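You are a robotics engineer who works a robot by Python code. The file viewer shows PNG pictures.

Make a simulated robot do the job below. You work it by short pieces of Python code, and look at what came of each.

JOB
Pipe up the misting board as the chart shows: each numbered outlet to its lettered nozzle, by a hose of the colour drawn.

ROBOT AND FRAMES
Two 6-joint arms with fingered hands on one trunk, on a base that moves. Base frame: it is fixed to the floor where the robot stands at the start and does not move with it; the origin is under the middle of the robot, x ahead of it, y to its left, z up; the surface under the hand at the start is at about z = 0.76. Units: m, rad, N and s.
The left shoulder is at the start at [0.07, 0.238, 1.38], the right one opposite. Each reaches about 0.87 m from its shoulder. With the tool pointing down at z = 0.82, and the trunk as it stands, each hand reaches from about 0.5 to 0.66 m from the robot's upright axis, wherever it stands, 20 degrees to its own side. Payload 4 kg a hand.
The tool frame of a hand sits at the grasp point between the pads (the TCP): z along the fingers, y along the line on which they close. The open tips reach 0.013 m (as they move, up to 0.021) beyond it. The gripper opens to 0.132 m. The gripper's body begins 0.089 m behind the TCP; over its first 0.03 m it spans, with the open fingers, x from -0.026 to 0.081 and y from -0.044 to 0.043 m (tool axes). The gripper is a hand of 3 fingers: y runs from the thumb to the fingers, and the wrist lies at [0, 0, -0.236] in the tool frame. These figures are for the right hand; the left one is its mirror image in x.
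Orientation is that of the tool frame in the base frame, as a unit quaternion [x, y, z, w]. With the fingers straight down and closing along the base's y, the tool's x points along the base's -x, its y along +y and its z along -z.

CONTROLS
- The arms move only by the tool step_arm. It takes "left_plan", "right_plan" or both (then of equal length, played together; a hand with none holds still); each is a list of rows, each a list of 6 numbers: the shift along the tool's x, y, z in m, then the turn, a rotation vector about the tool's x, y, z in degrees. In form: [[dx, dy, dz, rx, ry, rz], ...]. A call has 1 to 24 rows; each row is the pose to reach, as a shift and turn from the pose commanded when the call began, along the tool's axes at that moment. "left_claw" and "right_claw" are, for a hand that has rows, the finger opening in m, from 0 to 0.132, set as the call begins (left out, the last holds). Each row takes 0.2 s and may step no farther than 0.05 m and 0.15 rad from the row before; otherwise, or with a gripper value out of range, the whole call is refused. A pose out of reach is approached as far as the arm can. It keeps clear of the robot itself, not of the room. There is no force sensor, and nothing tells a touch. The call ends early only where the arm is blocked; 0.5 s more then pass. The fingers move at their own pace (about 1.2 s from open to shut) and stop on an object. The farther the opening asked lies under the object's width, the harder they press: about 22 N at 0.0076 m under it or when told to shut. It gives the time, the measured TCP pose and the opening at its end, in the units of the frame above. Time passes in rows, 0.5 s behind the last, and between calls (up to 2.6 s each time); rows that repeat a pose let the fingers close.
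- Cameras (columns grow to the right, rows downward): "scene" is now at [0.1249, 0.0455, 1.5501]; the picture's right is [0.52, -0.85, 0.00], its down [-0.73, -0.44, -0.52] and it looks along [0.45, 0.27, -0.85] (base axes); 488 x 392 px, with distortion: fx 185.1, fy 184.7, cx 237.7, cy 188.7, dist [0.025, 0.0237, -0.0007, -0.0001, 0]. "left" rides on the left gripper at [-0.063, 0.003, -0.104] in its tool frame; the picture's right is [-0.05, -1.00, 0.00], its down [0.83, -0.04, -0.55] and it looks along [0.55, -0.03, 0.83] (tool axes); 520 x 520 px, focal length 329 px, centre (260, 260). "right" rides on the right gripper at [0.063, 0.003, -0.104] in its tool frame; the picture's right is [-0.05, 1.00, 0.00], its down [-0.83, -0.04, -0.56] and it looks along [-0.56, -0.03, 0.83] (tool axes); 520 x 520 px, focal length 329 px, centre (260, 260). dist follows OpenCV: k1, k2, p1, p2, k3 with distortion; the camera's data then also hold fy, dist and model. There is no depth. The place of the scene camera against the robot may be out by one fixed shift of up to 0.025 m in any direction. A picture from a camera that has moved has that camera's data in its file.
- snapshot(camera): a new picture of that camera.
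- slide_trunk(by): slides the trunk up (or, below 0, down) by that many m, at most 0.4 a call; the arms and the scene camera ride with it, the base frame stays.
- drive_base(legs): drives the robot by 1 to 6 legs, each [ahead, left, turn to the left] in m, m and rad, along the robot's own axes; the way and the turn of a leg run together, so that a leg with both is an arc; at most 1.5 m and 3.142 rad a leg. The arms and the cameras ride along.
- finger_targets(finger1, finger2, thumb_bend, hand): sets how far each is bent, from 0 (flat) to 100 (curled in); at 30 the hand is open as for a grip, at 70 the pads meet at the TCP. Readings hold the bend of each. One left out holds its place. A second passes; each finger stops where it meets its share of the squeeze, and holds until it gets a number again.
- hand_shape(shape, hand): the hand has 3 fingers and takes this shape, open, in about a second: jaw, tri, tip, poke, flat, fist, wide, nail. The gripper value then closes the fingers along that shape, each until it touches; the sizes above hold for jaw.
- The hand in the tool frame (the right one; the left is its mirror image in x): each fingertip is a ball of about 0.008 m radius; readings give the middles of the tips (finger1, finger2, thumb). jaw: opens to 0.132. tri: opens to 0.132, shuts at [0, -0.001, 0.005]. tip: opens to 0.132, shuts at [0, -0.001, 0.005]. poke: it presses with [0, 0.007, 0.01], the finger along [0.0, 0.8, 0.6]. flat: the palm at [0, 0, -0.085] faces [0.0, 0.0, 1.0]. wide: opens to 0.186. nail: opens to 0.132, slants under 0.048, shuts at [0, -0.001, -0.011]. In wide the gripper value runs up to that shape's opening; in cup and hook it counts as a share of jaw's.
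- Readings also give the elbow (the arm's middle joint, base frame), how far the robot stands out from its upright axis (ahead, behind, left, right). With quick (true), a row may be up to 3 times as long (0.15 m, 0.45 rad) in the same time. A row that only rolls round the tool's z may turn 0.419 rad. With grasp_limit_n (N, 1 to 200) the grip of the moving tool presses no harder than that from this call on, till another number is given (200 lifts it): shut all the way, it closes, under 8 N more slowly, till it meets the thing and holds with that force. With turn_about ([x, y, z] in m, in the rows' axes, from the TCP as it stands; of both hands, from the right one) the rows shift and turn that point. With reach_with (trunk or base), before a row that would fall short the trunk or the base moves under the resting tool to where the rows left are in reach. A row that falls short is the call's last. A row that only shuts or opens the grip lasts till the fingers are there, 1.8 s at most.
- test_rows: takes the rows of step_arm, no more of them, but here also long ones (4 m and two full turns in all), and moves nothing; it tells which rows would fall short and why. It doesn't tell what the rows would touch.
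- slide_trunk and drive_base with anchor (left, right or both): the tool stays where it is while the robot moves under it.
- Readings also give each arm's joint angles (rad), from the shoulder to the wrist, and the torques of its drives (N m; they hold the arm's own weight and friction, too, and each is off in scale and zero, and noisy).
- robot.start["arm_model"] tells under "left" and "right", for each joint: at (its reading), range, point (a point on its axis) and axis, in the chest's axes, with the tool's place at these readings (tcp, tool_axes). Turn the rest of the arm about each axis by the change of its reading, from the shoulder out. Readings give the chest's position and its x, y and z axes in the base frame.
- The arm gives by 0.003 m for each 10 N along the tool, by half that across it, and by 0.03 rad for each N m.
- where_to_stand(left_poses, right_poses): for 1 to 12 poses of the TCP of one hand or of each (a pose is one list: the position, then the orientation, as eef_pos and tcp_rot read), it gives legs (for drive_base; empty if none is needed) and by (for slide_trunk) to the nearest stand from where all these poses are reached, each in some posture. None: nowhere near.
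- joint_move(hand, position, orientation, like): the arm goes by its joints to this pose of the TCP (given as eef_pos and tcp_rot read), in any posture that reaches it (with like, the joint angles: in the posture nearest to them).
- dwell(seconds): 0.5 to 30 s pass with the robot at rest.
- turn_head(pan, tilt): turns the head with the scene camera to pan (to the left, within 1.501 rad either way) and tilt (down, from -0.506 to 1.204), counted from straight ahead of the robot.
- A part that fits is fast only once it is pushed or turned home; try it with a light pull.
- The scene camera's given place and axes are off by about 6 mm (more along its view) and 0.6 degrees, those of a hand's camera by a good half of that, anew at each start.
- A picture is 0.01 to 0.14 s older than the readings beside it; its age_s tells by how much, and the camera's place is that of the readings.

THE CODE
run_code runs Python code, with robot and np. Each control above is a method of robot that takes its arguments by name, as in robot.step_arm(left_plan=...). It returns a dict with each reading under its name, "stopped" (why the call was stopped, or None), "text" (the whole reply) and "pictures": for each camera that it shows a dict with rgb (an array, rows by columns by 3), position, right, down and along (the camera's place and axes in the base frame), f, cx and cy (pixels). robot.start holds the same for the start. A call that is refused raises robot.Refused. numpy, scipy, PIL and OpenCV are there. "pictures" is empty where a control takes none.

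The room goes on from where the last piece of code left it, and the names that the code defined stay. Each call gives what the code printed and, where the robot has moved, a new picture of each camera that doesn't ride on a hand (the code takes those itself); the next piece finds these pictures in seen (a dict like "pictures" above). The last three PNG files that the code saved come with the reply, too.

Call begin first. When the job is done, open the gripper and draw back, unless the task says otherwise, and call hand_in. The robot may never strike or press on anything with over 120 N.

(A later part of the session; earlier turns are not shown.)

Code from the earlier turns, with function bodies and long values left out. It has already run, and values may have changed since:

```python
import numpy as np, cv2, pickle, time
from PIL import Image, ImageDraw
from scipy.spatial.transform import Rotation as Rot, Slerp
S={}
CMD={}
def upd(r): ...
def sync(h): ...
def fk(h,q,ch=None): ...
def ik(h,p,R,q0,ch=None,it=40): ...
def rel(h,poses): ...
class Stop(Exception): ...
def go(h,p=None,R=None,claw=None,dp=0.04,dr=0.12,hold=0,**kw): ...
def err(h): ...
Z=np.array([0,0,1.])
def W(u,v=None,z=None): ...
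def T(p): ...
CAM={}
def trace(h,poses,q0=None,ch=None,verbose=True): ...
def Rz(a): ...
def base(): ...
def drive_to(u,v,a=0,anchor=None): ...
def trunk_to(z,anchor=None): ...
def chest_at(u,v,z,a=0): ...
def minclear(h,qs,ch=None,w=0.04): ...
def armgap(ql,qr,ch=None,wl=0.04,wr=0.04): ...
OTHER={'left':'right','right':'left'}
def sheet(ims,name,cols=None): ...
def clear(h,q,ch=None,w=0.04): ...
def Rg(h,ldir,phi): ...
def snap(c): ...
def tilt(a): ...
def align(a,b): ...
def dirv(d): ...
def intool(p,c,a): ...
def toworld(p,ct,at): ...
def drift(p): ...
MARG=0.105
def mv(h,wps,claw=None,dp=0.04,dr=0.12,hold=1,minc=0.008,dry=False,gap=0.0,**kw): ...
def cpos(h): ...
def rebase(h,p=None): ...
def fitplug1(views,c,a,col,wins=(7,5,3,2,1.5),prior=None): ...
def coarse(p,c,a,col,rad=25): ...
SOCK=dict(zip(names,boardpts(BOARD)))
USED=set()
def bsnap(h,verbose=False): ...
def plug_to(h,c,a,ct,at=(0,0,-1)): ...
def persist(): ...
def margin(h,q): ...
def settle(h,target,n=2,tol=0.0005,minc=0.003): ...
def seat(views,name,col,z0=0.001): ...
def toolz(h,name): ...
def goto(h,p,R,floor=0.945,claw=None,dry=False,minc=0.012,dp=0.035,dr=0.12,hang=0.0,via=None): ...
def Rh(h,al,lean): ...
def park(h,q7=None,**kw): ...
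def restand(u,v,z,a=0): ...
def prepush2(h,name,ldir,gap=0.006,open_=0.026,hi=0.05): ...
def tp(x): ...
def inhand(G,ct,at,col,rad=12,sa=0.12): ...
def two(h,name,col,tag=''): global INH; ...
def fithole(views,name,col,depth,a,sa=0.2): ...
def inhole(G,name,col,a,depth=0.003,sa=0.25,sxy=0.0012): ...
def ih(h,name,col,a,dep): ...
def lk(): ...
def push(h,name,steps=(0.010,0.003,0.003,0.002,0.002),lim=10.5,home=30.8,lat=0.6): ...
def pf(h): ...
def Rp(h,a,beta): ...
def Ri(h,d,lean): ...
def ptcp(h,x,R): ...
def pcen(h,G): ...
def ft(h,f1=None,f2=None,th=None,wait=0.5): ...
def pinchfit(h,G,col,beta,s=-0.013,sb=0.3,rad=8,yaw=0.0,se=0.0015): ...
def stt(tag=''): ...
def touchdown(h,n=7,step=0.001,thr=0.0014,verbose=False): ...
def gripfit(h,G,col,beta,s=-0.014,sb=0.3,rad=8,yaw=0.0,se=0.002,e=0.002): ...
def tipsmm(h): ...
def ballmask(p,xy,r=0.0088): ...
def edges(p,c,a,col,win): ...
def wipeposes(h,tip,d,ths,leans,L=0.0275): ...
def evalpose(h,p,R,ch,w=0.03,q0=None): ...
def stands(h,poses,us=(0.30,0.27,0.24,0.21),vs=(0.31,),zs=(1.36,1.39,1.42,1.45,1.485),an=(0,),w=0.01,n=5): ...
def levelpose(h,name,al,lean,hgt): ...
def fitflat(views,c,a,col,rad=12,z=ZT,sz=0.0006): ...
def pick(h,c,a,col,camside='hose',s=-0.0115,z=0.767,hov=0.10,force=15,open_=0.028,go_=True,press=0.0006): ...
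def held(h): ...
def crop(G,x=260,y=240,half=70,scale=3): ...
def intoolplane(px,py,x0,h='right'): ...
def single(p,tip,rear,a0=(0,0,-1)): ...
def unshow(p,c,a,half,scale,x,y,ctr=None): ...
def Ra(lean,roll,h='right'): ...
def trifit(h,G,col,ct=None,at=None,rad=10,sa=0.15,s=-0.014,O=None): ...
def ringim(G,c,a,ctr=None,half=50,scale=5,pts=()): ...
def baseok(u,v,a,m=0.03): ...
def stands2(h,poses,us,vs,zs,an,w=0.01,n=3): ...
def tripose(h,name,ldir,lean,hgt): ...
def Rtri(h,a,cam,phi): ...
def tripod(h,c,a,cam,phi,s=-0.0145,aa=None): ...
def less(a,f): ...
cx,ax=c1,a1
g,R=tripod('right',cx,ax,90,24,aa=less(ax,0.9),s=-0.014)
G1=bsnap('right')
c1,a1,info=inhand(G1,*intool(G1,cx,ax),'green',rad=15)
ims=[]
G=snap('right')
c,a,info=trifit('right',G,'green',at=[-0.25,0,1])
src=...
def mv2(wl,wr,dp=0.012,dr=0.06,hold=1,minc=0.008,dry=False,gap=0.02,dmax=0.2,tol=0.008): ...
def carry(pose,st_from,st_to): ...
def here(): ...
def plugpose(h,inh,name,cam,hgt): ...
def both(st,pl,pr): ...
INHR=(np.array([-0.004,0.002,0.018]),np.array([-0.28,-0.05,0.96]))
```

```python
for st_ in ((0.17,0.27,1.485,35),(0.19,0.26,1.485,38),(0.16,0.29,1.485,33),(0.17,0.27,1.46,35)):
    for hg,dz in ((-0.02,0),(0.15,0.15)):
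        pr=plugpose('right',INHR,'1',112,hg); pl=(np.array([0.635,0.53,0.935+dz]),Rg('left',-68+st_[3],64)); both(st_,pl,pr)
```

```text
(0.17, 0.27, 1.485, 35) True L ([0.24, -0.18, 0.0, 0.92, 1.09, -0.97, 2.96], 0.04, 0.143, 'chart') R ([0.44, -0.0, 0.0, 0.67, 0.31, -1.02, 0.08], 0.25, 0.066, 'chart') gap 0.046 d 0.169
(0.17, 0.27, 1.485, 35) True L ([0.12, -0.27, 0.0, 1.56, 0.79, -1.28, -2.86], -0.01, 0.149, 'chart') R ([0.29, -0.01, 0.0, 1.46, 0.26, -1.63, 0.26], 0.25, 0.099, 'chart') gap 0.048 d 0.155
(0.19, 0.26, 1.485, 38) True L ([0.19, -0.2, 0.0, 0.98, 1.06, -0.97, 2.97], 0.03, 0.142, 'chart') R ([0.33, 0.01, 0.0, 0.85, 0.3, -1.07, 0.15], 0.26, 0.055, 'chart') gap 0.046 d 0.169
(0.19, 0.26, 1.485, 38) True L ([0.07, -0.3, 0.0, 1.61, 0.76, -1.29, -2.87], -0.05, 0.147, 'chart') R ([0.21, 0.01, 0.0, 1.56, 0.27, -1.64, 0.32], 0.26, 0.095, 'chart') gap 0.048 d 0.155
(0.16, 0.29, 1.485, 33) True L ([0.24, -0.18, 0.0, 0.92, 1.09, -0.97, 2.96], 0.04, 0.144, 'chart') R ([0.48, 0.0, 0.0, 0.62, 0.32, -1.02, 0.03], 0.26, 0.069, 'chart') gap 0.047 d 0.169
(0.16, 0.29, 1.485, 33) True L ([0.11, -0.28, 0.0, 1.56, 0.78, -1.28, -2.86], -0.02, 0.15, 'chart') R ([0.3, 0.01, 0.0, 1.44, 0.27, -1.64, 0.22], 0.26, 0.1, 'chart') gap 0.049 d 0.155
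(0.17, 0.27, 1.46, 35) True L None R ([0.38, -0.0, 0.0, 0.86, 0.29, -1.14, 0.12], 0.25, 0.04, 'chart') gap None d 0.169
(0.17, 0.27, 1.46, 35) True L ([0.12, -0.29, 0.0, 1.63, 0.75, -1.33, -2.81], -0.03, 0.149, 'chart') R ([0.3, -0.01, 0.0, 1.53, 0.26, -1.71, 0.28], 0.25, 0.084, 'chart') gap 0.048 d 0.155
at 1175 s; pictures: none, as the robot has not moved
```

```python
for st_ in ((0.165,0.28,1.485,28),(0.17,0.27,1.485,30)):
  for ld in (-50,-58):
    for hg,dz in ((-0.02,0),(0.14,0.12)):
        pr=plugpose('right',INHR,'1',112,hg); pl=(np.array([0.625,0.535,0.935+dz]),Rg('left',ld+st_[3]-8,64)); both(st_,pl,pr)
```

```text
(0.165, 0.28, 1.485, 28) False L None R None gap None d 0.176
(0.165, 0.28, 1.485, 28) False L ([-0.0, -0.14, 0.0, 1.64, 0.88, -1.11, -2.82], 0.11, 0.137, 'chart') R ([0.37, -0.13, 0.0, 1.3, 0.15, -1.58, 0.15], 0.13, 0.104, 'chart') gap 0.064 d 0.152
(0.165, 0.28, 1.485, 28) False L ([0.18, -0.07, 0.0, 1.03, 1.18, -1.02, 2.99], 0.02, 0.146, 'chart') R None gap None d 0.176
(0.165, 0.28, 1.485, 28) False L ([0.08, -0.09, 0.0, 1.55, 0.97, -1.22, -2.89], 0.11, 0.144, 'chart') R ([0.37, -0.13, 0.0, 1.3, 0.15, -1.58, 0.15], 0.13, 0.104, 'chart') gap 0.066 d 0.152
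(0.17, 0.27, 1.485, 30) True L None R ([0.6, -0.08, 0.0, 0.4, 0.26, -0.92, 0.03], 0.18, 0.089, 'chart') gap None d 0.176
(0.17, 0.27, 1.485, 30) True L ([-0.0, -0.16, 0.0, 1.63, 0.86, -1.11, -2.82], 0.09, 0.135, 'chart') R ([0.35, -0.11, 0.0, 1.34, 0.16, -1.59, 0.18], 0.14, 0.101, 'chart') gap 0.064 d 0.152
(0.17, 0.27, 1.485, 30) True L ([0.18, -0.08, 0.0, 1.03, 1.16, -1.01, 2.99], 0.02, 0.144, 'chart') R ([0.6, -0.08, 0.0, 0.4, 0.26, -0.92, 0.03], 0.18, 0.089, 'chart') gap 0.058 d 0.176
(0.17, 0.27, 1.485, 30) True L ([0.08, -0.11, 0.0, 1.54, 0.95, -1.22, -2.89], 0.11, 0.142, 'chart') R ([0.35, -0.11, 0.0, 1.34, 0.16, -1.59, 0.18], 0.14, 0.101, 'chart') gap 0.065 d 0.152
at 1175 s; pictures: none, as the robot has not moved
```

```python
ST=(0.175,0.265,1.485,32)
for ro in (-35,35):
    for hg,dz in ((-0.02,0),(0.14,0.12)):
        pr=plugpose('right',INHR,'1',112,hg); pl=(np.array([0.625,0.54,0.935+dz]),Rg('left',-68+ST[3],64)@Rz(ro)); both(ST,pl,pr)
print(here(),cpos('left'),cpos('right'))
print(carry(pl,here(),ST)[0],carry(pr,here(),ST)[0])
```

```text
(0.175, 0.265, 1.485, 32) True L ([0.21, -0.09, 0.0, 0.99, 1.16, -1.03, -2.71], 0.17, 0.149, 'chart') R ([0.51, -0.06, 0.0, 0.55, 0.26, -0.98, 0.06], 0.2, 0.076, 'chart') gap 0.061 d 0.179
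(0.175, 0.265, 1.485, 32) True L ([0.11, -0.12, 0.0, 1.51, 0.95, -1.24, -2.31], 0.13, 0.15, 'chart') R ([0.32, -0.09, 0.0, 1.38, 0.18, -1.6, 0.21], 0.17, 0.099, 'chart') gap 0.067 d 0.156
(0.175, 0.265, 1.485, 32) True L ([0.21, -0.09, 0.0, 0.99, 1.16, -1.03, 2.35], 0.17, 0.156, 'chart') R ([0.51, -0.06, 0.0, 0.55, 0.26, -0.98, 0.06], 0.2, 0.076, 'chart') gap 0.065 d 0.179
(0.175, 0.265, 1.485, 32) True L ([0.11, -0.12, 0.0, 1.51, 0.95, -1.24, 2.76], 0.13, 0.146, 'chart') R ([0.32, -0.09, 0.0, 1.38, 0.18, -1.6, 0.21], 0.17, 0.099, 'chart') gap 0.075 d 0.156
(np.float64(0.17226637632450262), np.float64(0.23901863021117173), 1.4839, np.float64(-0.11459155902616475)) [0.6638 0.2269 1.1903] [0.6845 0.1815 1.0265]
[0.6996 0.2327 1.0539] [0.7083 0.0981 0.9762]
at 1175 s; pictures: none, as the robot has not moved
```

```python
PR=plugpose('right',INHR,'1',112,0.16); PL=(np.array([0.625,0.54,0.935+0.14]),Rg('left',-68+ST[3],64)@Rz(-35))
wl,wr=carry(PL,here(),ST),carry(PR,here(),ST)
print(mv2([wl],[wr],dry=True)); mv2([wl],[wr],dp=0.008,dr=0.04,hold=3); GL=bsnap('left'); GR=bsnap('right'); print(tipsmm('left'),tipsmm('right'))
sheet([Image.fromarray(GL['rgb']).resize((780,780)),Image.fromarray(GR['rgb']).resize((780,780))],'a.png')
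```

```text
left err 0.0000 margin 0.13 clear 0.091 chart q [ 0.1  -0.12  0.    1.59  0.93 -1.28 -2.25]
right err 0.0000 margin 0.14 clear 0.083 wall q [ 0.32 -0.1   0.    1.45  0.17 -1.66  0.22]
gap 0.047 max dist 0.166 rows 12
True
[[-12.1, 10.5, 5.3], [11.9, 9.4, 5.3], [-1.0, -11.0, 3.3]] [[12.4, 8.8, 3.9], [-11.1, 12.3, 3.9], [0.0, -10.5, 2.5]]
at 1179 s; pictures: scene, a.png
```

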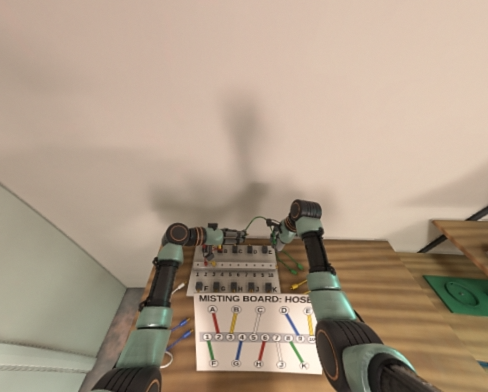

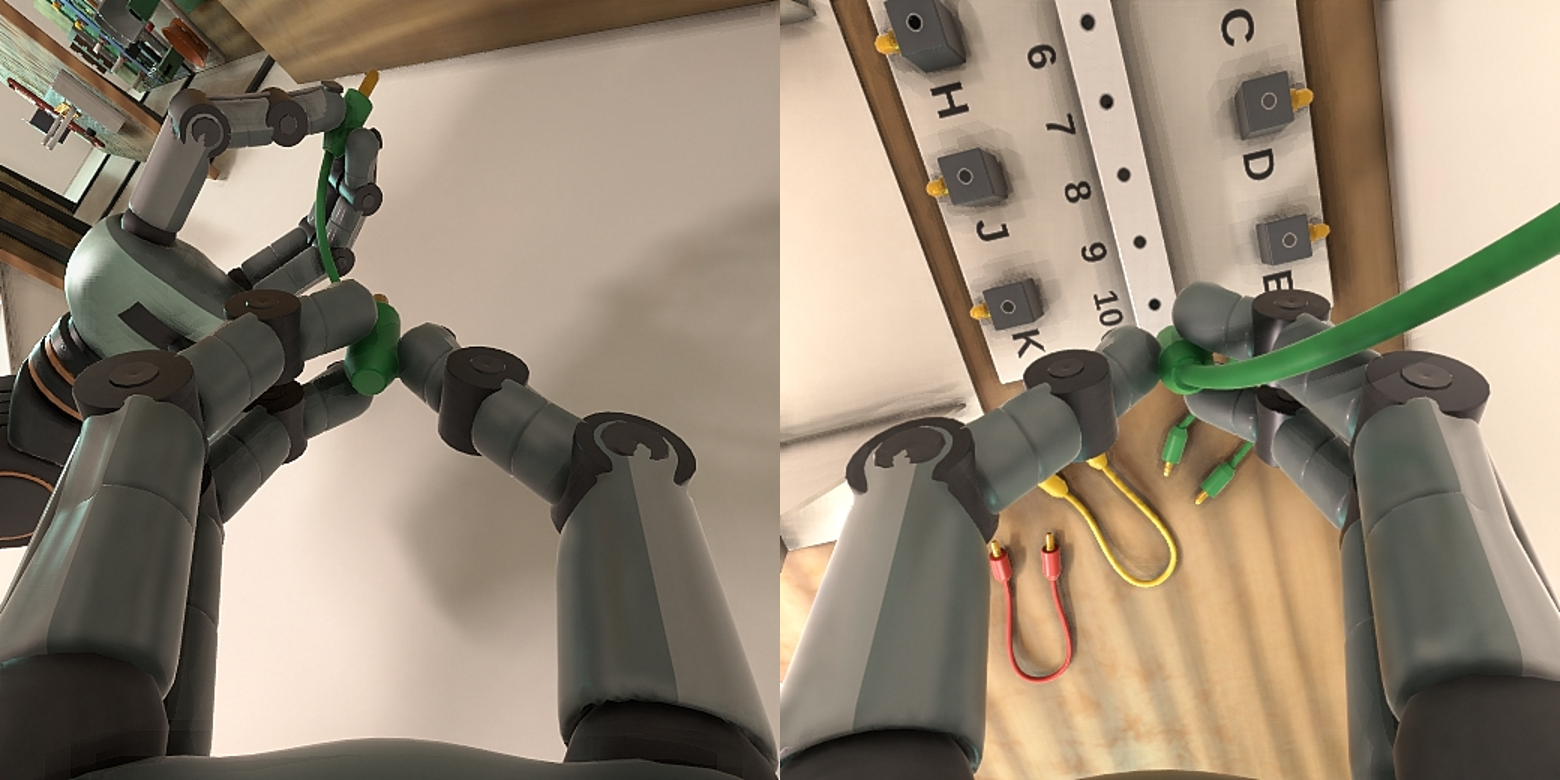

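```python
src='''
def drive2(st,anchor=None,minc=0.015,dry=False):
    """turn and translate in whichever order keeps the base off the table legs; the trunk goes up first or down last"""
    b=here(); best=None
    for order in ('turn','move'):
        mid=(b[0],b[1],b[2],st[3]) if order=='turn' else (st[0],st[1],b[2],b[3])
        seq=[np.array(x,float) for x in (b,mid,(st[0],st[1],b[2],st[3]),st)]
        if st[2]>b[2]: seq=[np.array(b,float)]+[np.r_[x[:2],st[2],x[3]] for x in seq[:3]]
        pts=[s+(e-s)*t for s,e in zip(seq[:-1],seq[1:]) for t in np.linspace(0,1,7)[1:]]
        if not all(baseok(x[0],x[1],x[3],0.018) for x in pts): continue
        qs={h:np.array(S[h+'_joint angles'],float) for h in OTHER}; tgt={h:fk(h,qs[h])[:2] for h in OTHER}; ok=True; worst=9; why=''
        for x in pts:
            ch=chest_at(*x[:3],np.radians(x[3]))
            for h in OTHER:
                if anchor in('both',h):
                    qs[h],er=ik(h,*tgt[h],qs[h],ch)
                    if er>1e-3 or margin(h,qs[h])<min(MARG,margin(h,np.array(S[h+'_joint angles']))-0.01): ok=False; why='reach %s %s'%(h,qs[h].round(2))
                cl=clear(h,qs[h],ch,S[h+'_width']); k=min(cl,key=cl.get)
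                if cl[k]<worst: worst=cl[k]; wk=(h,k)
            if not ok: break
            g=armgap(qs['left'],qs['right'],ch,S['left_width'],S['right_width'])
            if g<0.02: ok=False; why='gap'; break
        if not ok or worst<minc: print('order',order,'fails',why,round(worst,3)); continue
        best=order; break
    if dry: print('drive',best,None if best is None else (round(worst,3),wk)); return best
    if best is None: raise Stop('drive refused')
    if st[2]>b[2]: trunk_to(st[2],anchor)
    if best=='turn': drive_to(base()[0],base()[1],np.radians(st[3]),anchor)
    drive_to(st[0],st[1],np.radians(st[3]),anchor); trunk_to(st[2],anchor); rebase('left'); rebase('right'); print('at',np.round(here(),3))
def twofit(h,col,inh,sa=0.1,rad=14):
    """held plug from the other hand's camera, with the groove's centre as a prior, and its own camera"""
    G=bsnap(h); O=bsnap(OTHER[h]); t,R=G['tool']; c,a=toworld(G,*inh); c0=c.copy(); a0=a.copy(); c,_=coarse(O,c,a,col,rad)
    d=c0-T(O['position']); d/=np.linalg.norm(d)
    c,a,info=fitplug1([O],c,a,col,(5,4,3,2,2),lambda cc,aa:np.r_[(aa-a0)/sa*0.7,[(cc-0.015*aa-c0+0.015*a0)@d/0.0005]*6,(cc-c0)/0.005]); c1=c.copy(); a1=a.copy()
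    c,a,info=fitplug1([O,G],c,a,col,(3,2,2),lambda cc,aa:np.r_[(aa-a1)/sa*0.7,(cc-c1)/0.002])
    return c,a,G,O,info
'''
open('lib27.py','a').write(src); exec(src)
c,a,G,O,info=twofit('right','green',INHR); print(intool(G,c,a),info,tilt(a)); ims=[ringim(O,c,a,half=40,scale=6),ringim(G,c,a,half=40,scale=6)]
drive2(ST,dry=True)
sheet(ims,'a.png')
```

```text
(array([-0.0056,  0.0019,  0.0192]), array([-0.2393, -0.1413,  0.9606])) {'n': [49, 12], 'med': 0.27, 'score': 47.1, 'sh': array([ 0.4,  0.1, -0. ,  0.2, -0.1, -0.2])} (np.float64(5.8), np.float64(146.0))
drive turn (np.float64(0.073), ('left', 'chart'))
at 1179 s; pictures: a.png
```

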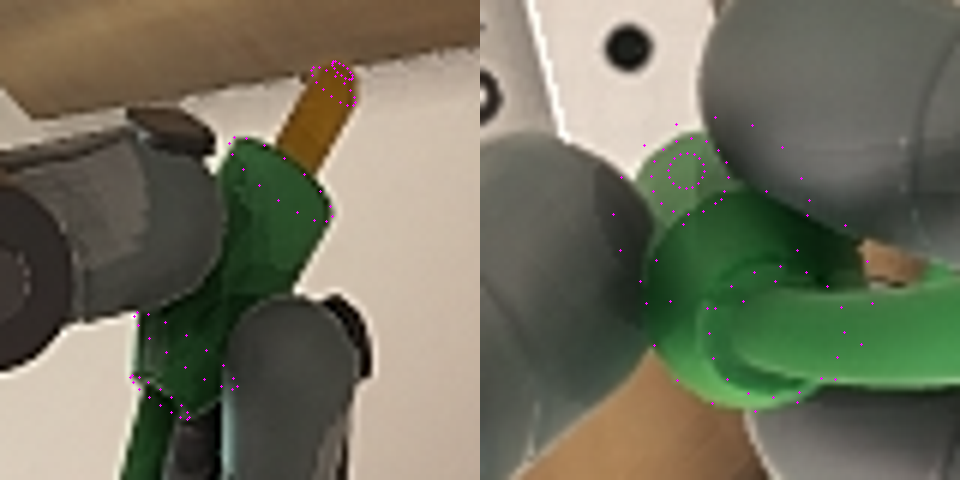

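```python
INHR=intool(G,c,a); drive2(ST)
PR=plugpose('right',INHR,'1',112,0.15); PR2=plugpose('right',INHR,'1',112,0.03); PL2=(np.array([0.625,0.54,0.965]),Rg('left',-68+ST[3],64)@Rz(-35))
print(mv2([(None,None),PL2],[PR,PR2],dry=True),T(PR2[1][:,2])); GL=bsnap('left',True); GR=bsnap('right',True)
sheet([Image.fromarray(GL['rgb']).resize((780,780)),Image.fromarray(GR['rgb']).resize((780,780))],'a.png')
```

```text
at [ 0.174  0.265  1.483 32.143]
left err 0.0000 margin 0.14 clear 0.141 chart q [ 0.15 -0.1   0.    1.19  1.07 -1.09 -2.57]
right err 0.0000 margin 0.12 clear 0.058 chart q [ 0.28 -0.1   0.    1.1   0.13 -1.19  0.16]
gap 0.053 max dist 0.164 rows 13
True [ 0.0414  0.2748 -0.9606]
right holes ['1', '4', '5', '6', '7', '8', '9', '10', 'D', 'E', 'F', 'G'] fix mm [ 1.1 -0.9 -0.4 -0.   0.7 -1.1] res 0.27999999999999997
at 1182 s; pictures: scene, a.png
```

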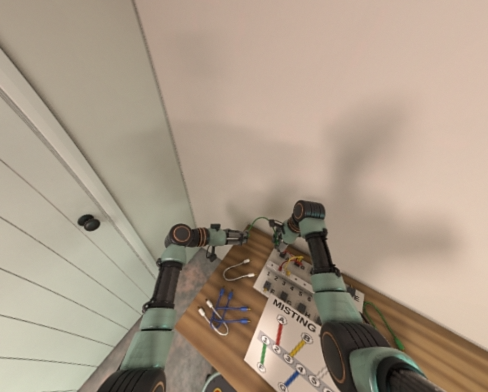

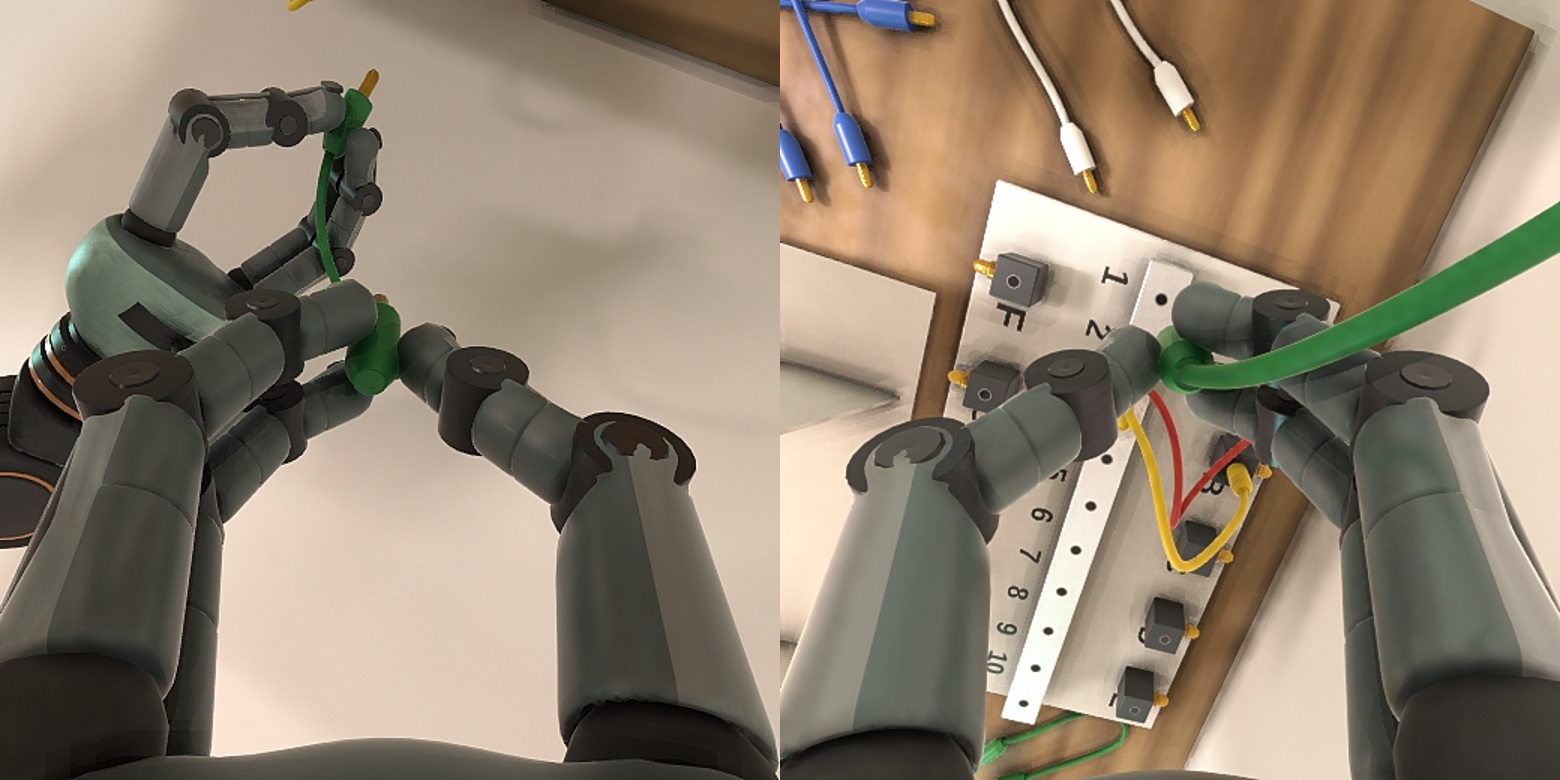

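```python
def pixof(h,pose,X):
    p,R=pose; o=W(p)+R@CAM[h][0]; d=(R@CAM[h][1]).T@(W(X)-o); return (260+329*d[:2]/d[2]).round(), round(float(np.linalg.norm(d)),3)
for z_,ln in ((0.935,64),(0.90,64),(0.90,56),(0.885,60)):
    pl=(np.array([0.625,0.54,z_]),Rg('left',-68+ST[3],ln)@Rz(-35)); print(z_,ln,pixof('left',pl,SOCK['1'])); both(here(),pl,plugpose('right',INHR,'1',112,-0.02))
```

```text
0.935 64 (array([263.,  27.]), 0.281)
(np.float64(0.17369823074684218), np.float64(0.26547840709823606), 1.4831, np.float64(32.14293230683918)) True L ([0.21, -0.09, 0.0, 0.99, 1.15, -1.04, -2.7], 0.16, 0.149, 'chart') R ([0.39, -0.09, 0.0, 0.77, 0.15, -0.97, 0.13], 0.17, 0.054, 'chart') gap 0.052 d 0.176
0.9 64 (array([235.,  70.]), 0.266)
(np.float64(0.17369823074684218), np.float64(0.26547840709823606), 1.4831, np.float64(32.14293230683918)) True L ([0.3, -0.08, 0.0, 0.73, 1.26, -0.98, -2.89], 0.12, 0.14, 'table') R ([0.39, -0.09, 0.0, 0.77, 0.15, -0.97, 0.13], 0.17, 0.054, 'chart') gap 0.056 d 0.156
0.9 56 (array([218.,  97.]), 0.272)
(np.float64(0.17369823074684218), np.float64(0.26547840709823606), 1.4831, np.float64(32.14293230683918)) True L ([0.26, -0.12, 0.0, 0.9, 0.99, -0.98, -2.65], 0.14, 0.157, 'chart') R ([0.39, -0.09, 0.0, 0.77, 0.15, -0.97, 0.13], 0.17, 0.054, 'chart') gap 0.055 d 0.156
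0.885 60 (array([215., 101.]), 0.264)
(np.float64(0.17369823074684218), np.float64(0.26547840709823606), 1.4831, np.float64(32.14293230683918)) True L ([0.32, -0.09, 0.0, 0.7, 1.18, -0.94, -2.85], 0.15, 0.134, 'table') R ([0.39, -0.09, 0.0, 0.77, 0.15, -0.97, 0.13], 0.17, 0.054, 'chart') gap 0.061 d 0.148
at 1182 s; pictures: none, as the robot has not moved
```

```python
PL2=(np.array([0.628,0.538,0.905]),Rg('left',-68+ST[3],56)@Rz(-35)); PR2=plugpose('right',INHR,'1',112,0.02)
mv2([(None,None),PL2],[PR,PR2],dp=0.01,dr=0.04,hold=3)
def look2(h,name,col,inh):
    c,a,G,O,info=twofit(h,col,inh,rad=8); inh=intool(G,c,a)
    print('tip',((c+0.0138*a-SOCK[name])*1000).round(1),'tilt',tilt(a),'inh',(inh[0]*1000).round(1),inh[1].round(3),'t-cmd',(drift(G)*1000).round(1),info['score'],info['sh'],G.get('holes'),O.get('holes'))
    return c,a,inh,[ringim(O,c,a,ctr=SOCK[name]+[0,0,0.02],half=45,scale=6,pts=[SOCK[name]]),ringim(G,c,a,half=54,scale=5,pts=[SOCK[name]])],O,G
c,a,INHR,ims,O,G=look2('right','1','green',INHR); sheet(ims+[Image.fromarray(O['rgb'])],'a.png')
```

```text
tip [ 0.3 -1.5 20.3] tilt (np.float64(0.2), np.float64(-69.0)) inh [-5.6  1.8 19.3] [-0.247 -0.142  0.959] t-cmd [ 0.3 -1.5  0.3] 45.7 [-0.2 -0.   0.1 -0.1 -0.4 -0.7] ['4', '5', '6', 'F'] ['1']
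at 1187 s; pictures: scene, a.png
```

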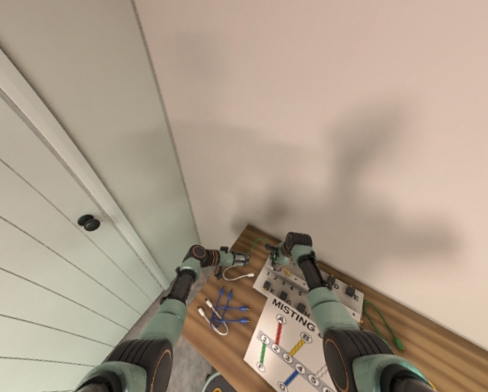

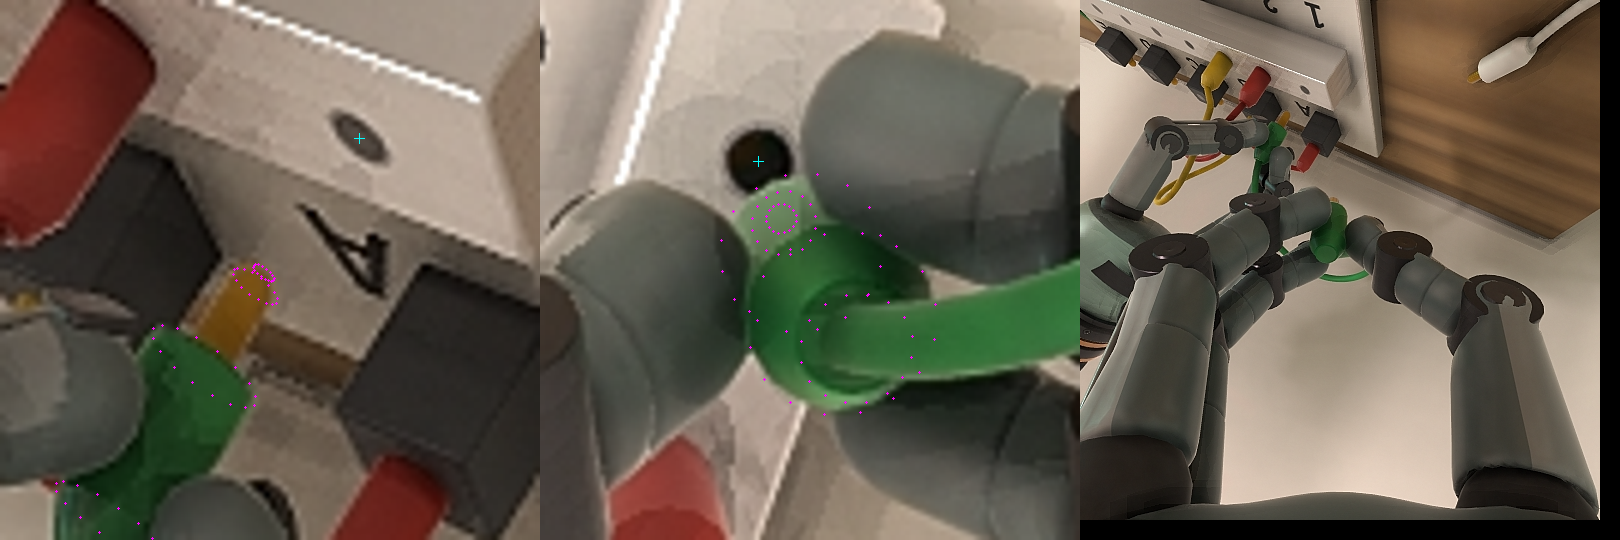

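```python
src='''
def look2(h,name,col,inh,rad=8):
    c,a,G,O,info=twofit(h,col,inh,rad=rad); inh=intool(G,c,a)
    print('tip',((c+0.0138*a-SOCK[name])*1000).round(1),'tilt',float(tilt(a)[0]),'inh',(inh[0]*1000).round(1),inh[1].round(2),'t-cmd',(drift(G)*1000).round(1),info['score'],info['sh'],len(G.get('holes',[])),len(O.get('holes',[])))
    return c,a,inh,[ringim(O,c,a,ctr=SOCK[name]+[0,0,0.016],half=36,scale=6,pts=[SOCK[name]]),ringim(G,c,a,half=54,scale=4,pts=[SOCK[name]])],O,G
def hover(h,name,col,inh,c,a,hs=(0.007,0.0025,0.0025)):
    for i,hg in enumerate(hs):
        wp=plug_to(h,c,a,SOCK[name]+[0,0,hg+0.0138]) if tilt(a)[0]>1.5 and i==0 else (cpos(h)+SOCK[name]+[0,0,hg]-(c+0.0138*a),None)
        mv(h,[wp],dp=0.004,dr=0.03,hold=2,minc=0.003); c,a,inh,ims,O,G=look2(h,name,col,inh,rad=5); e=c+0.0138*a-SOCK[name]
        if i>0 and np.linalg.norm(e[:2])<0.0009: break
    return c,a,inh,ims
def slidein(h,name,col,inh,c,a,depth=0.0095):
    e=c+0.0138*a-SOCK[name]; d=-e*[0.6,0.6,1]-[0,0,0.003]; ims=[]
    for wp in (d,np.array([0,0,0.003-depth])):
        mv(h,[(cpos(h)+wp,None)],dp=0.002,hold=2,minc=0.003); G=bsnap(h); O=bsnap(OTHER[h]); c,a=toworld(G,*inh)
        print('rigid tip',((c+0.0138*a-SOCK[name])*1000).round(1),'t-cmd',(drift(G)*1000).round(1),'tq',S[h+'_joint torques'][0],S[h+'_joint torques'][3])
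        ims+=[ringim(O,c,a,ctr=SOCK[name]+[0,0,0.016],half=36,scale=6,pts=[SOCK[name]]),ringim(G,c,a,half=54,scale=4,pts=[SOCK[name]])]
    cs,n=seat([O],name,col,0.0065); print('gap',((cs-SOCK[name])*1000).round(1),n)
    return ims
'''
open('lib27.py','a').write(src); exec(src)
c,a,INHR,ims=hover('right','1','green',INHR,c,a)
if np.linalg.norm((c+0.0138*a-SOCK['1'])[:2])<0.0013: ims+=slidein('right','1','green',INHR,c,a)
sheet(ims,'a.png',4)
```

```text
tip [-0.6  1.5  7.1] tilt 0.5 inh [-4.6  1.4 19. ] [-0.24 -0.15  0.96] t-cmd [ 0.6 -0.7  0. ] 47.1 [-0.2  0.1 -0.1 -0.1 -0.4 -0.5] 4 1
tip [-0.9 -0.4  1.4] tilt 2.7 inh [-4.5  1.2 20.2] [-0.21 -0.17  0.96] t-cmd [ 0.4 -1.7 -0. ] 48.7 [ 1.3  0.5 -0.5  0.2 -0.3 -0.2] 5 0
tip [0.4 0.2 3.2] tilt 1.8 inh [-4.2  1.2 18.9] [-0.22 -0.17  0.96] t-cmd [ 0.9 -1.3 -0.5] 52.1 [-0.1  0.2 -0.1 -0.2 -0.4 -0.5] 5 1
rigid tip [ 0.   0.3 -2.2] t-cmd [ 0.7 -1.1  0.3] tq 15.26 6.04
rigid tip [ 0.   0.2 -7.7] t-cmd [ 0.6 -1.1  1.2] tq 13.16 4.93
gap [0.1 1.4 8.2] [32]
at 1194 s; pictures: scene, a.png
```

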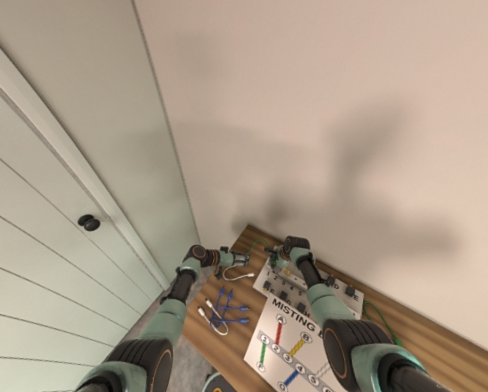

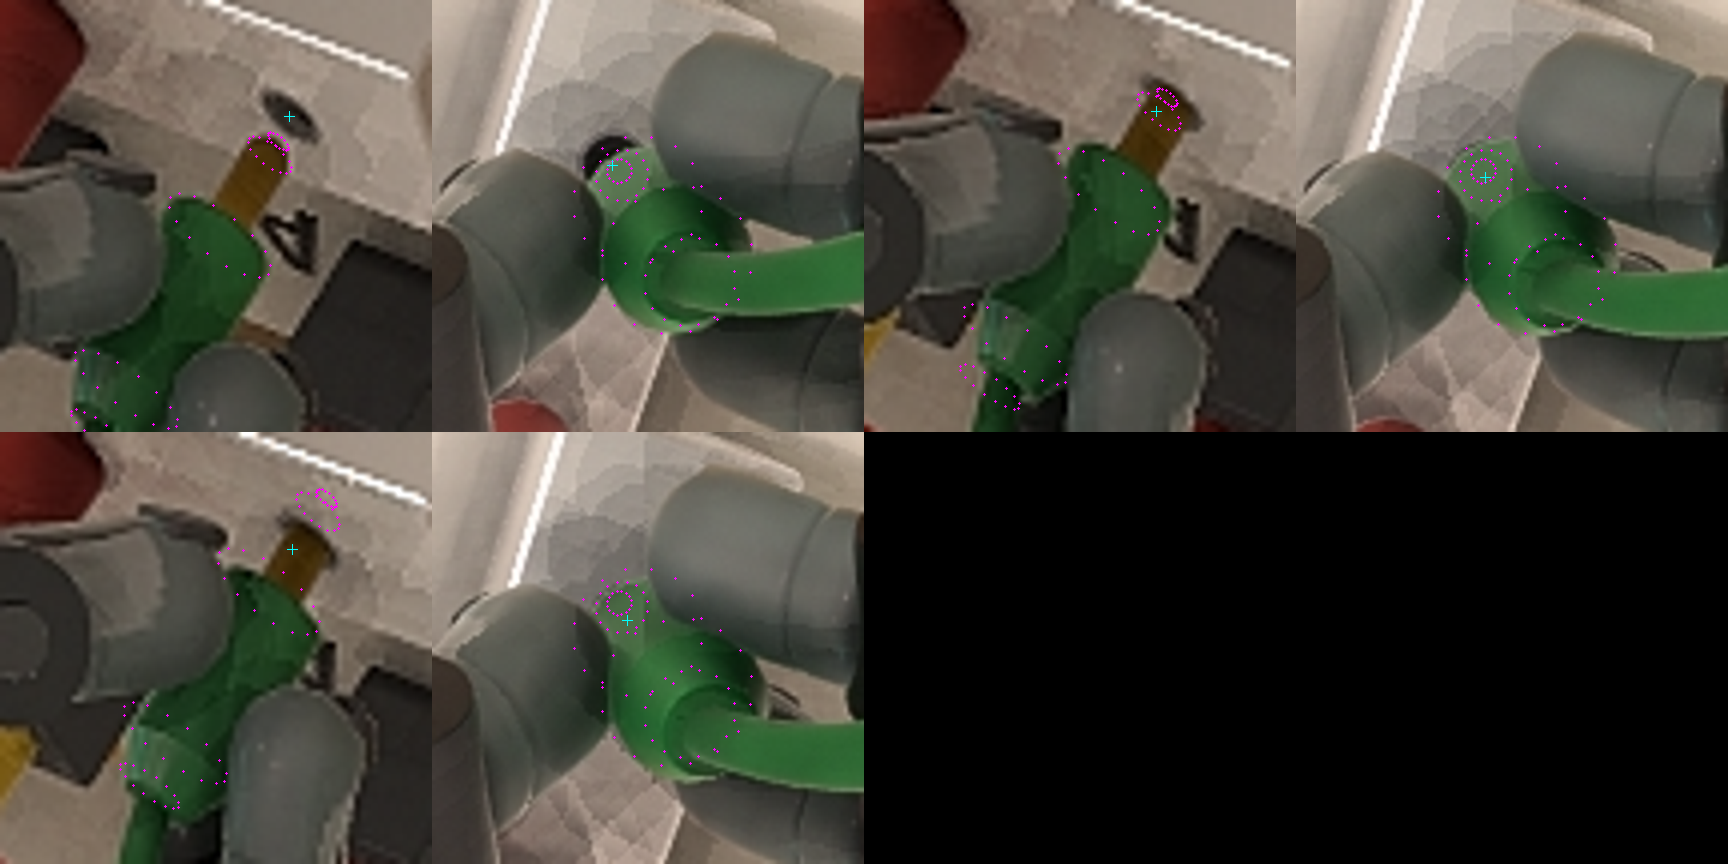

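```python
src='''
def Rlean(h,cam,lean):
    """camera toward cam; lean>0: wrist swung away from the camera side"""
    return Rtri(h,-Z,cam,lean)
def prepush3(h,name,R,gap=0.0065,open_=0.02):
    if S[h+'_width']<open_-0.003: go(h,claw=open_,hold=2,grasp_limit_n=20)
    tcp=SOCK[name]+[0,0,gap+0.028+0.007]-T(R@np.array([0,0.004,0.0045]))
    mv(h,[(cpos(h)+[0,0,0.008],None),(tcp+[0,0,0.002],R)],dp=0.005,dr=0.05,hold=2,minc=0.003); settle(h,tcp)
    upd(robot.finger_targets(finger1=71,finger2=71,thumb_bend=71,hand=h)); upd(robot.dwell(seconds=0.5)); print('tips',tipsmm(h))
def push(h,name,steps=(0.010,0.003,0.003,0.002,0.002),lim=9,home=30.8,lat=0.6):
    t0,d0,G=toolz(h,name); t=t0; tq0=S[h+'_joint torques'][0]
    for dz in steps:
        e=(t0-t)/1000*lat; e[2]=-dz
        mv(h,[(cpos(h)+e,None)],dp=0.002,hold=2,minc=0.003); t,d,G=toolz(h,name)
        print('tool',t.round(1),'defl',(d-d0).round(1),'tq',tq0,S[h+'_joint torques'][0],S[h+'_joint torques'][3],(np.array(S[h+'_fingertips'])[:,1:]*1000).round().ravel())
        if t[2]<home-2.5 or (d-d0)[2]>lim: break
    return G
'''
open('lib27.py','a').write(src); exec(src)
mv('right',[(cpos('right')+[-0.0007,0,-0.002],None)],dp=0.001,hold=2,minc=0.003); O=bsnap('left'); ims=[ringim(O,None,None,ctr=SOCK['1']+[0,0,0.02],half=40,scale=6)]
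mv('right',[(cpos('right')+[0,0,0.002],None)],dp=0.002,hold=0,minc=0.003)
prepush3('right','1',Rlean('right',112,9),gap=0.007); O=bsnap('left'); G=bsnap('right'); print(seat([O],'1','green',0.0065)[0]-SOCK['1'])
ims+=[ringim(O,SOCK['1']+[0,0,0.0065],-Z,ctr=SOCK['1']+[0,0,0.02],half=40,scale=6),crop(G,260,240,60,4)]; sheet(ims,'a.png')
```

```text
tips [[12.0, 7.2, 5.0], [-11.7, 5.5, 4.4], [-0.6, -7.8, 2.5]]
[0.0001 0.0009 0.0049]
at 1202 s; pictures: scene, a.png
```

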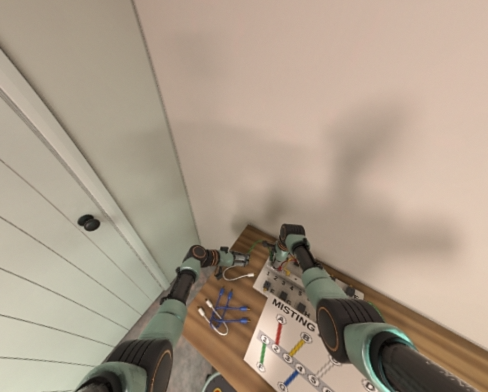

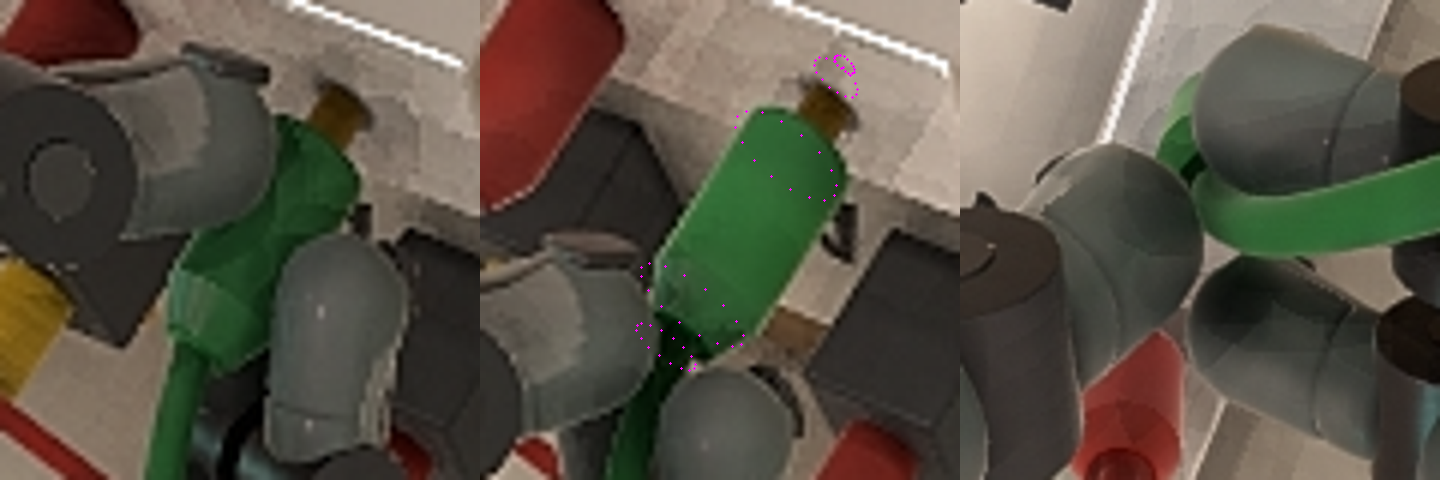

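```python
G=push('right','1',steps=(0.010,0.003,0.003,0.002)); O=bsnap('left'); cs,n=seat([O],'1','green',0.001); print(cs-SOCK['1'],n)
sheet([ringim(O,SOCK['1'],-Z,ctr=SOCK['1']+[0,0,0.02],half=40,scale=6),crop(G,260,240,60,4)],'a.png')
```

```text
tool [-3.3 -1.7 39.2] defl [ 0.1 -0.   2.7] tq 16.85 13.13 4.01 [ 7.  5.  7.  5. -5.  4.]
tool [-2.7 -1.7 38.6] defl [ 0.8 -0.1  5.1] tq 16.85 12.69 2.93 [ 7.  5.  7.  5. -5.  4.]
tool [-1.2 -0.9 33.7] defl [2.8 0.6 3.3] tq 16.85 10.2 2.39 [  4.   2.   4.   2. -12.   3.]
tool [-3.9 -2.7 33.3] defl [ 1.4 -0.7  4.8] tq 16.85 11.7 2.63 [ 8.  5.  8.  5. -6.  3.]
[0.0001 0.0009 0.0026] [30]
at 1207 s; pictures: scene, a.png
```

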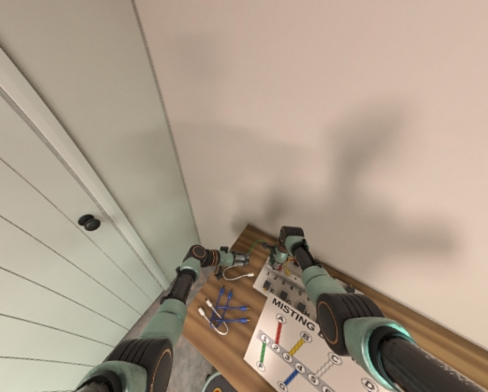

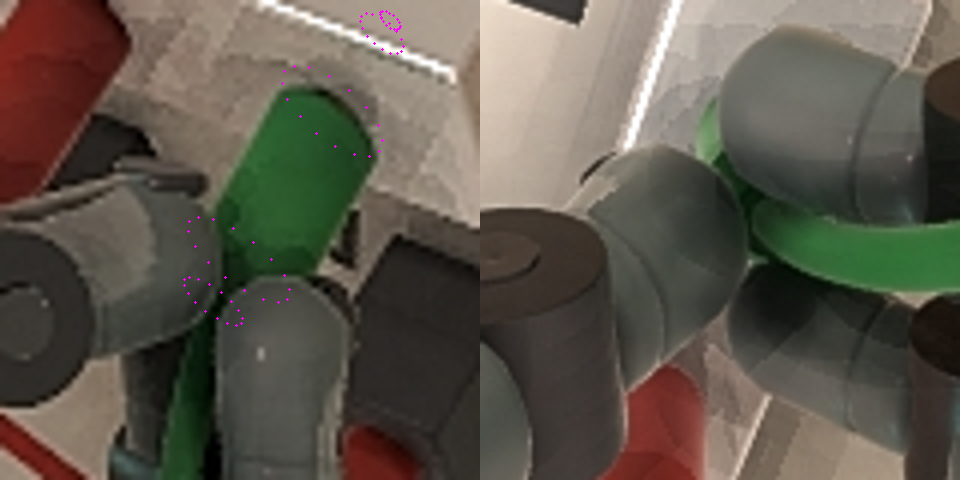

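```python
G=push('right','1',steps=(0.002,0.002,0.0015),lim=3.5); O=bsnap('left'); cs,n=seat([O],'1','green',0.001); print(cs-SOCK['1'],n)
sheet([ringim(O,SOCK['1'],-Z,ctr=SOCK['1']+[0,0,0.02],half=40,scale=6),crop(G,260,240,60,4)],'a.png')
```

```text
tool [-3.7 -2.8 30.8] defl [ 0.2 -0.  -0.5] tq 11.7 11.27 2.1 [ 8.  5.  9.  6. -6.  3.]
OFF right None [ 3.6 -1.4  7.8] [ 0.41 -0.24 -0.1 ] []
Traceback (most recent call last):
  File "code238", line 1, in <module>
    G=push('right','1',steps=(0.002,0.002,0.0015),lim=3.5); O=bsnap('left'); cs,n=seat([O],'1','green',0.001); print(cs-SOCK['1'],n)
Stop: move off
at 1209 s; pictures: scene
```

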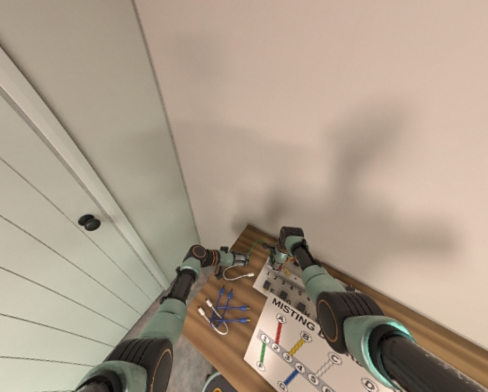

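```python
mv('right',[(cpos('right')+[-0.002,0.001,0.014],None)],dp=0.004,hold=2,minc=0.003,tol=0.02); rebase('right'); go('right',claw=0.03,hold=2)
O=bsnap('left'); G=bsnap('right'); cs,n=seat([O],'1','green',0.001); print(cs-SOCK['1'],n)
sheet([ringim(O,SOCK['1'],-Z,ctr=SOCK['1']+[0,0,0.02],half=40,scale=6),Image.fromarray(G['rgb']),Image.fromarray(O['rgb'])],'a.png')
```

```text
[0.0001 0.0006 0.0001] [44]
at 1211 s; pictures: scene, a.png
```

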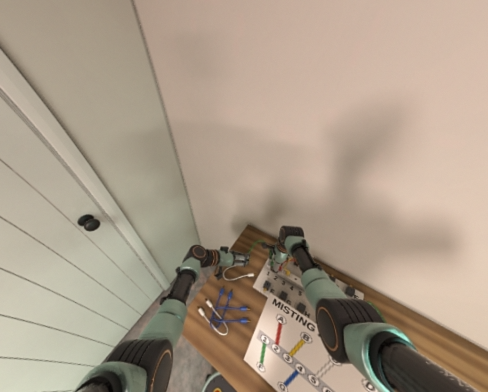

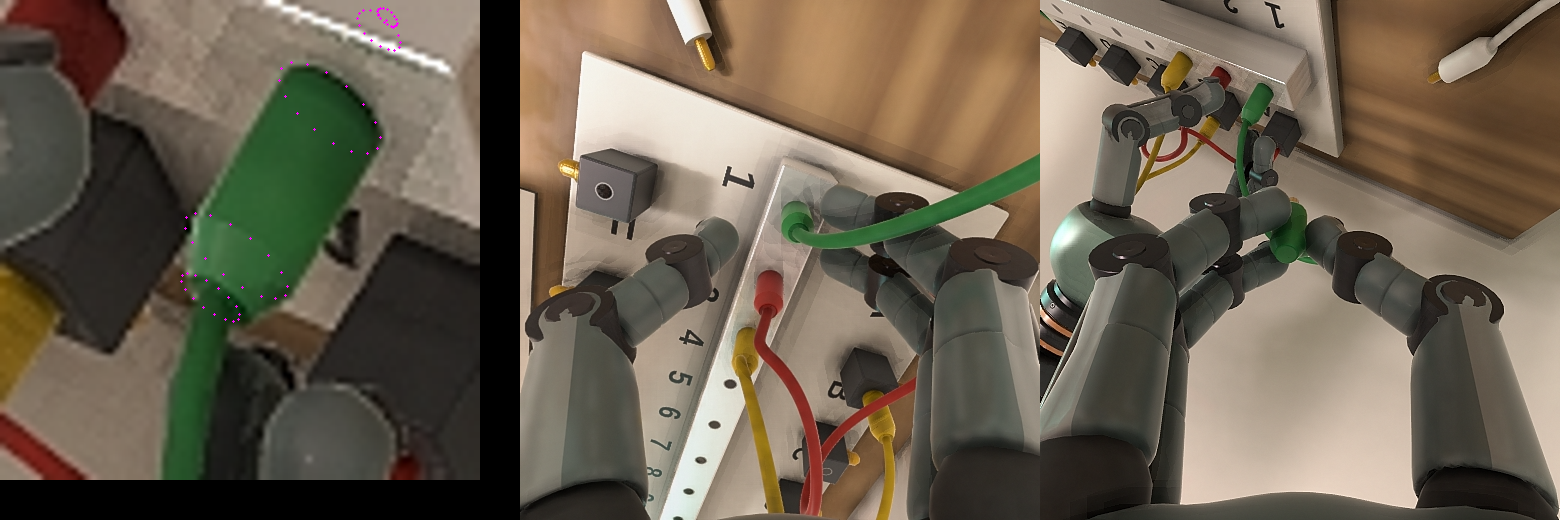

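```python
USED.add('1'); persist()
mv('right',[(cpos('right')+dirv(-68)*0.018+[0,0,0.05],None),(cpos('right')+dirv(-68)*0.035+[0,0,0.13],None)],dp=0.012,hold=1); G=snap('right')
mv('right',[(np.array([0.70,0.27,1.03]),Rh('right',110,35))],dp=0.025,hold=1)
INHL=(np.array([-0.0019,0.001,0.0201]),np.array([-0.12,-0.06,0.99])); INHL=(INHL[0],INHL[1]/np.linalg.norm(INHL[1]))
for st_ in ((0.2,0.23,1.485,0),(0.17,0.21,1.485,0)):
    for cam in (125,150):
        for hg in (-0.02,0.06):
            both(st_,plugpose('left',INHL,'F',cam,hg),(np.array([0.68,0.20,0.96]),Rh('right',105,60)))
print(pixof('right',(np.array([0.68,0.20,0.96]),Rh('right',105,60)),SOCK['F']))
sheet([Image.fromarray(G['rgb']),Image.fromarray(snap('right')['rgb'])],'a.png')
```

```text
(0.2, 0.23, 1.485, 0) True L ([0.07, -0.04, 0.0, 1.23, 0.1, -1.28, -2.56], 0.21, 0.04, 'chart') R ([0.51, -0.02, 0.0, 0.69, 0.98, -1.59, -0.44], 0.24, 0.078, 'chart') gap 0.188 d 0.265
(0.2, 0.23, 1.485, 0) True L ([0.0, -0.05, 0.0, 1.56, 0.08, -1.54, -2.53], 0.2, 0.057, 'chart') R ([0.51, -0.02, 0.0, 0.69, 0.98, -1.59, -0.44], 0.24, 0.078, 'chart') gap 0.182 d 0.232
(0.2, 0.23, 1.485, 0) True L ([0.02, -0.05, 0.0, 1.28, 0.06, -1.23, -2.11], 0.2, 0.034, 'chart') R ([0.51, -0.02, 0.0, 0.69, 0.98, -1.59, -0.44], 0.24, 0.078, 'chart') gap 0.182 d 0.266
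(0.2, 0.23, 1.485, 0) True L ([-0.04, -0.07, 0.0, 1.6, 0.04, -1.49, -2.1], 0.19, 0.054, 'chart') R ([0.51, -0.02, 0.0, 0.69, 0.98, -1.59, -0.44], 0.24, 0.078, 'chart') gap 0.17 d 0.233
(0.17, 0.21, 1.485, 0) True L ([0.17, 0.0, 0.0, 1.1, 0.14, -1.25, -2.57], 0.26, 0.041, 'chart') R None gap None d 0.265
(0.17, 0.21, 1.485, 0) True L ([0.1, 0.0, 0.0, 1.45, 0.14, -1.53, -2.53], 0.26, 0.057, 'chart') R None gap None d 0.232
(0.17, 0.21, 1.485, 0) True L ([0.12, -0.01, 0.0, 1.16, 0.11, -1.21, -2.13], 0.25, 0.034, 'chart') R None gap None d 0.266
(0.17, 0.21, 1.485, 0) True L ([0.06, -0.01, 0.0, 1.5, 0.1, -1.48, -2.1], 0.25, 0.054, 'chart') R None gap None d 0.233
(array([256., 134.]), 0.385)
at 1216 s; pictures: scene, a.png
```

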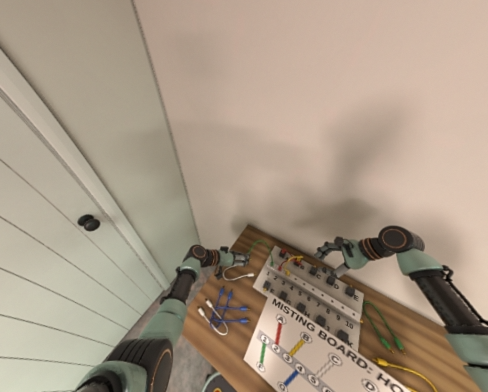

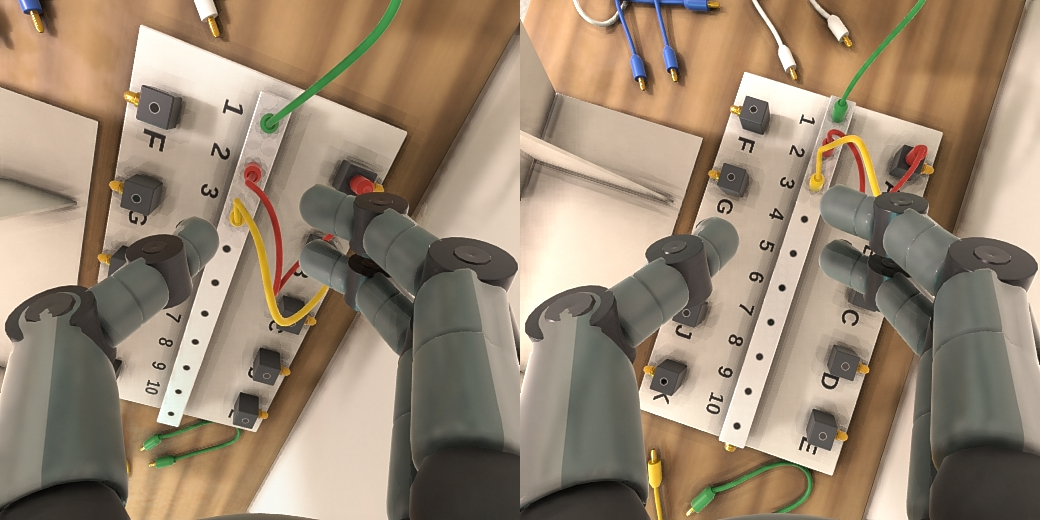

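```python
mv('left',[(np.array([0.63,0.52,0.92]),Rg('left',-36,35)@Rz(-20))],dp=0.012,dr=0.05,dry=True)
mv('left',[(np.array([0.63,0.52,0.92]),Rg('left',-36,35)@Rz(-20))],dp=0.012,dr=0.05)
drive2((0.2,0.235,1.485,0),anchor='left')
pr=(np.array([0.68,0.24,0.92]),Rh('right',105,68)); print(pixof('right',pr,SOCK['F']+[0,0,0.02])); print(goto('right',*pr,dry=True,claw=0.1))
G=snap('left'); c,a,info=trifit('left',G,'green',*INHL); print(info,S['left_joint angles'])
pl=plugpose('left',INHL,'F',135,0.03); mv('left',[(pl[0]+[0,0.02,0.03],pl[1]),pl],dry=True)
sheet([Image.fromarray(G['rgb']),ringim(G,c,a)],'a.png')
```

```text
left err 0.0000 margin -0.04 clear 0.129 chart armgap 0.222 q [ 0.22 -0.29  0.    1.17  0.29 -1.16 -2.47]
left err 0.0000 margin -0.04 clear 0.129 chart armgap 0.222 q [ 0.22 -0.29  0.    1.17  0.29 -1.16 -2.47]
Traceback (most recent call last):
  File "code241", line 2, in <module>
    mv('left',[(np.array([0.63,0.52,0.92]),Rg('left',-36,35)@Rz(-20))],dp=0.012,dr=0.05)
    ~~^^^^^^^^^^^^^^^^^^^^^^^^^^^^^^^^^^^^^^^^^^^^^^^^^^^^^^^^^^^^^^^^^^^^^^^^^^^^^^^^^^
Stop: plan refused
at 1216 s; pictures: none, as the robot has not moved
```

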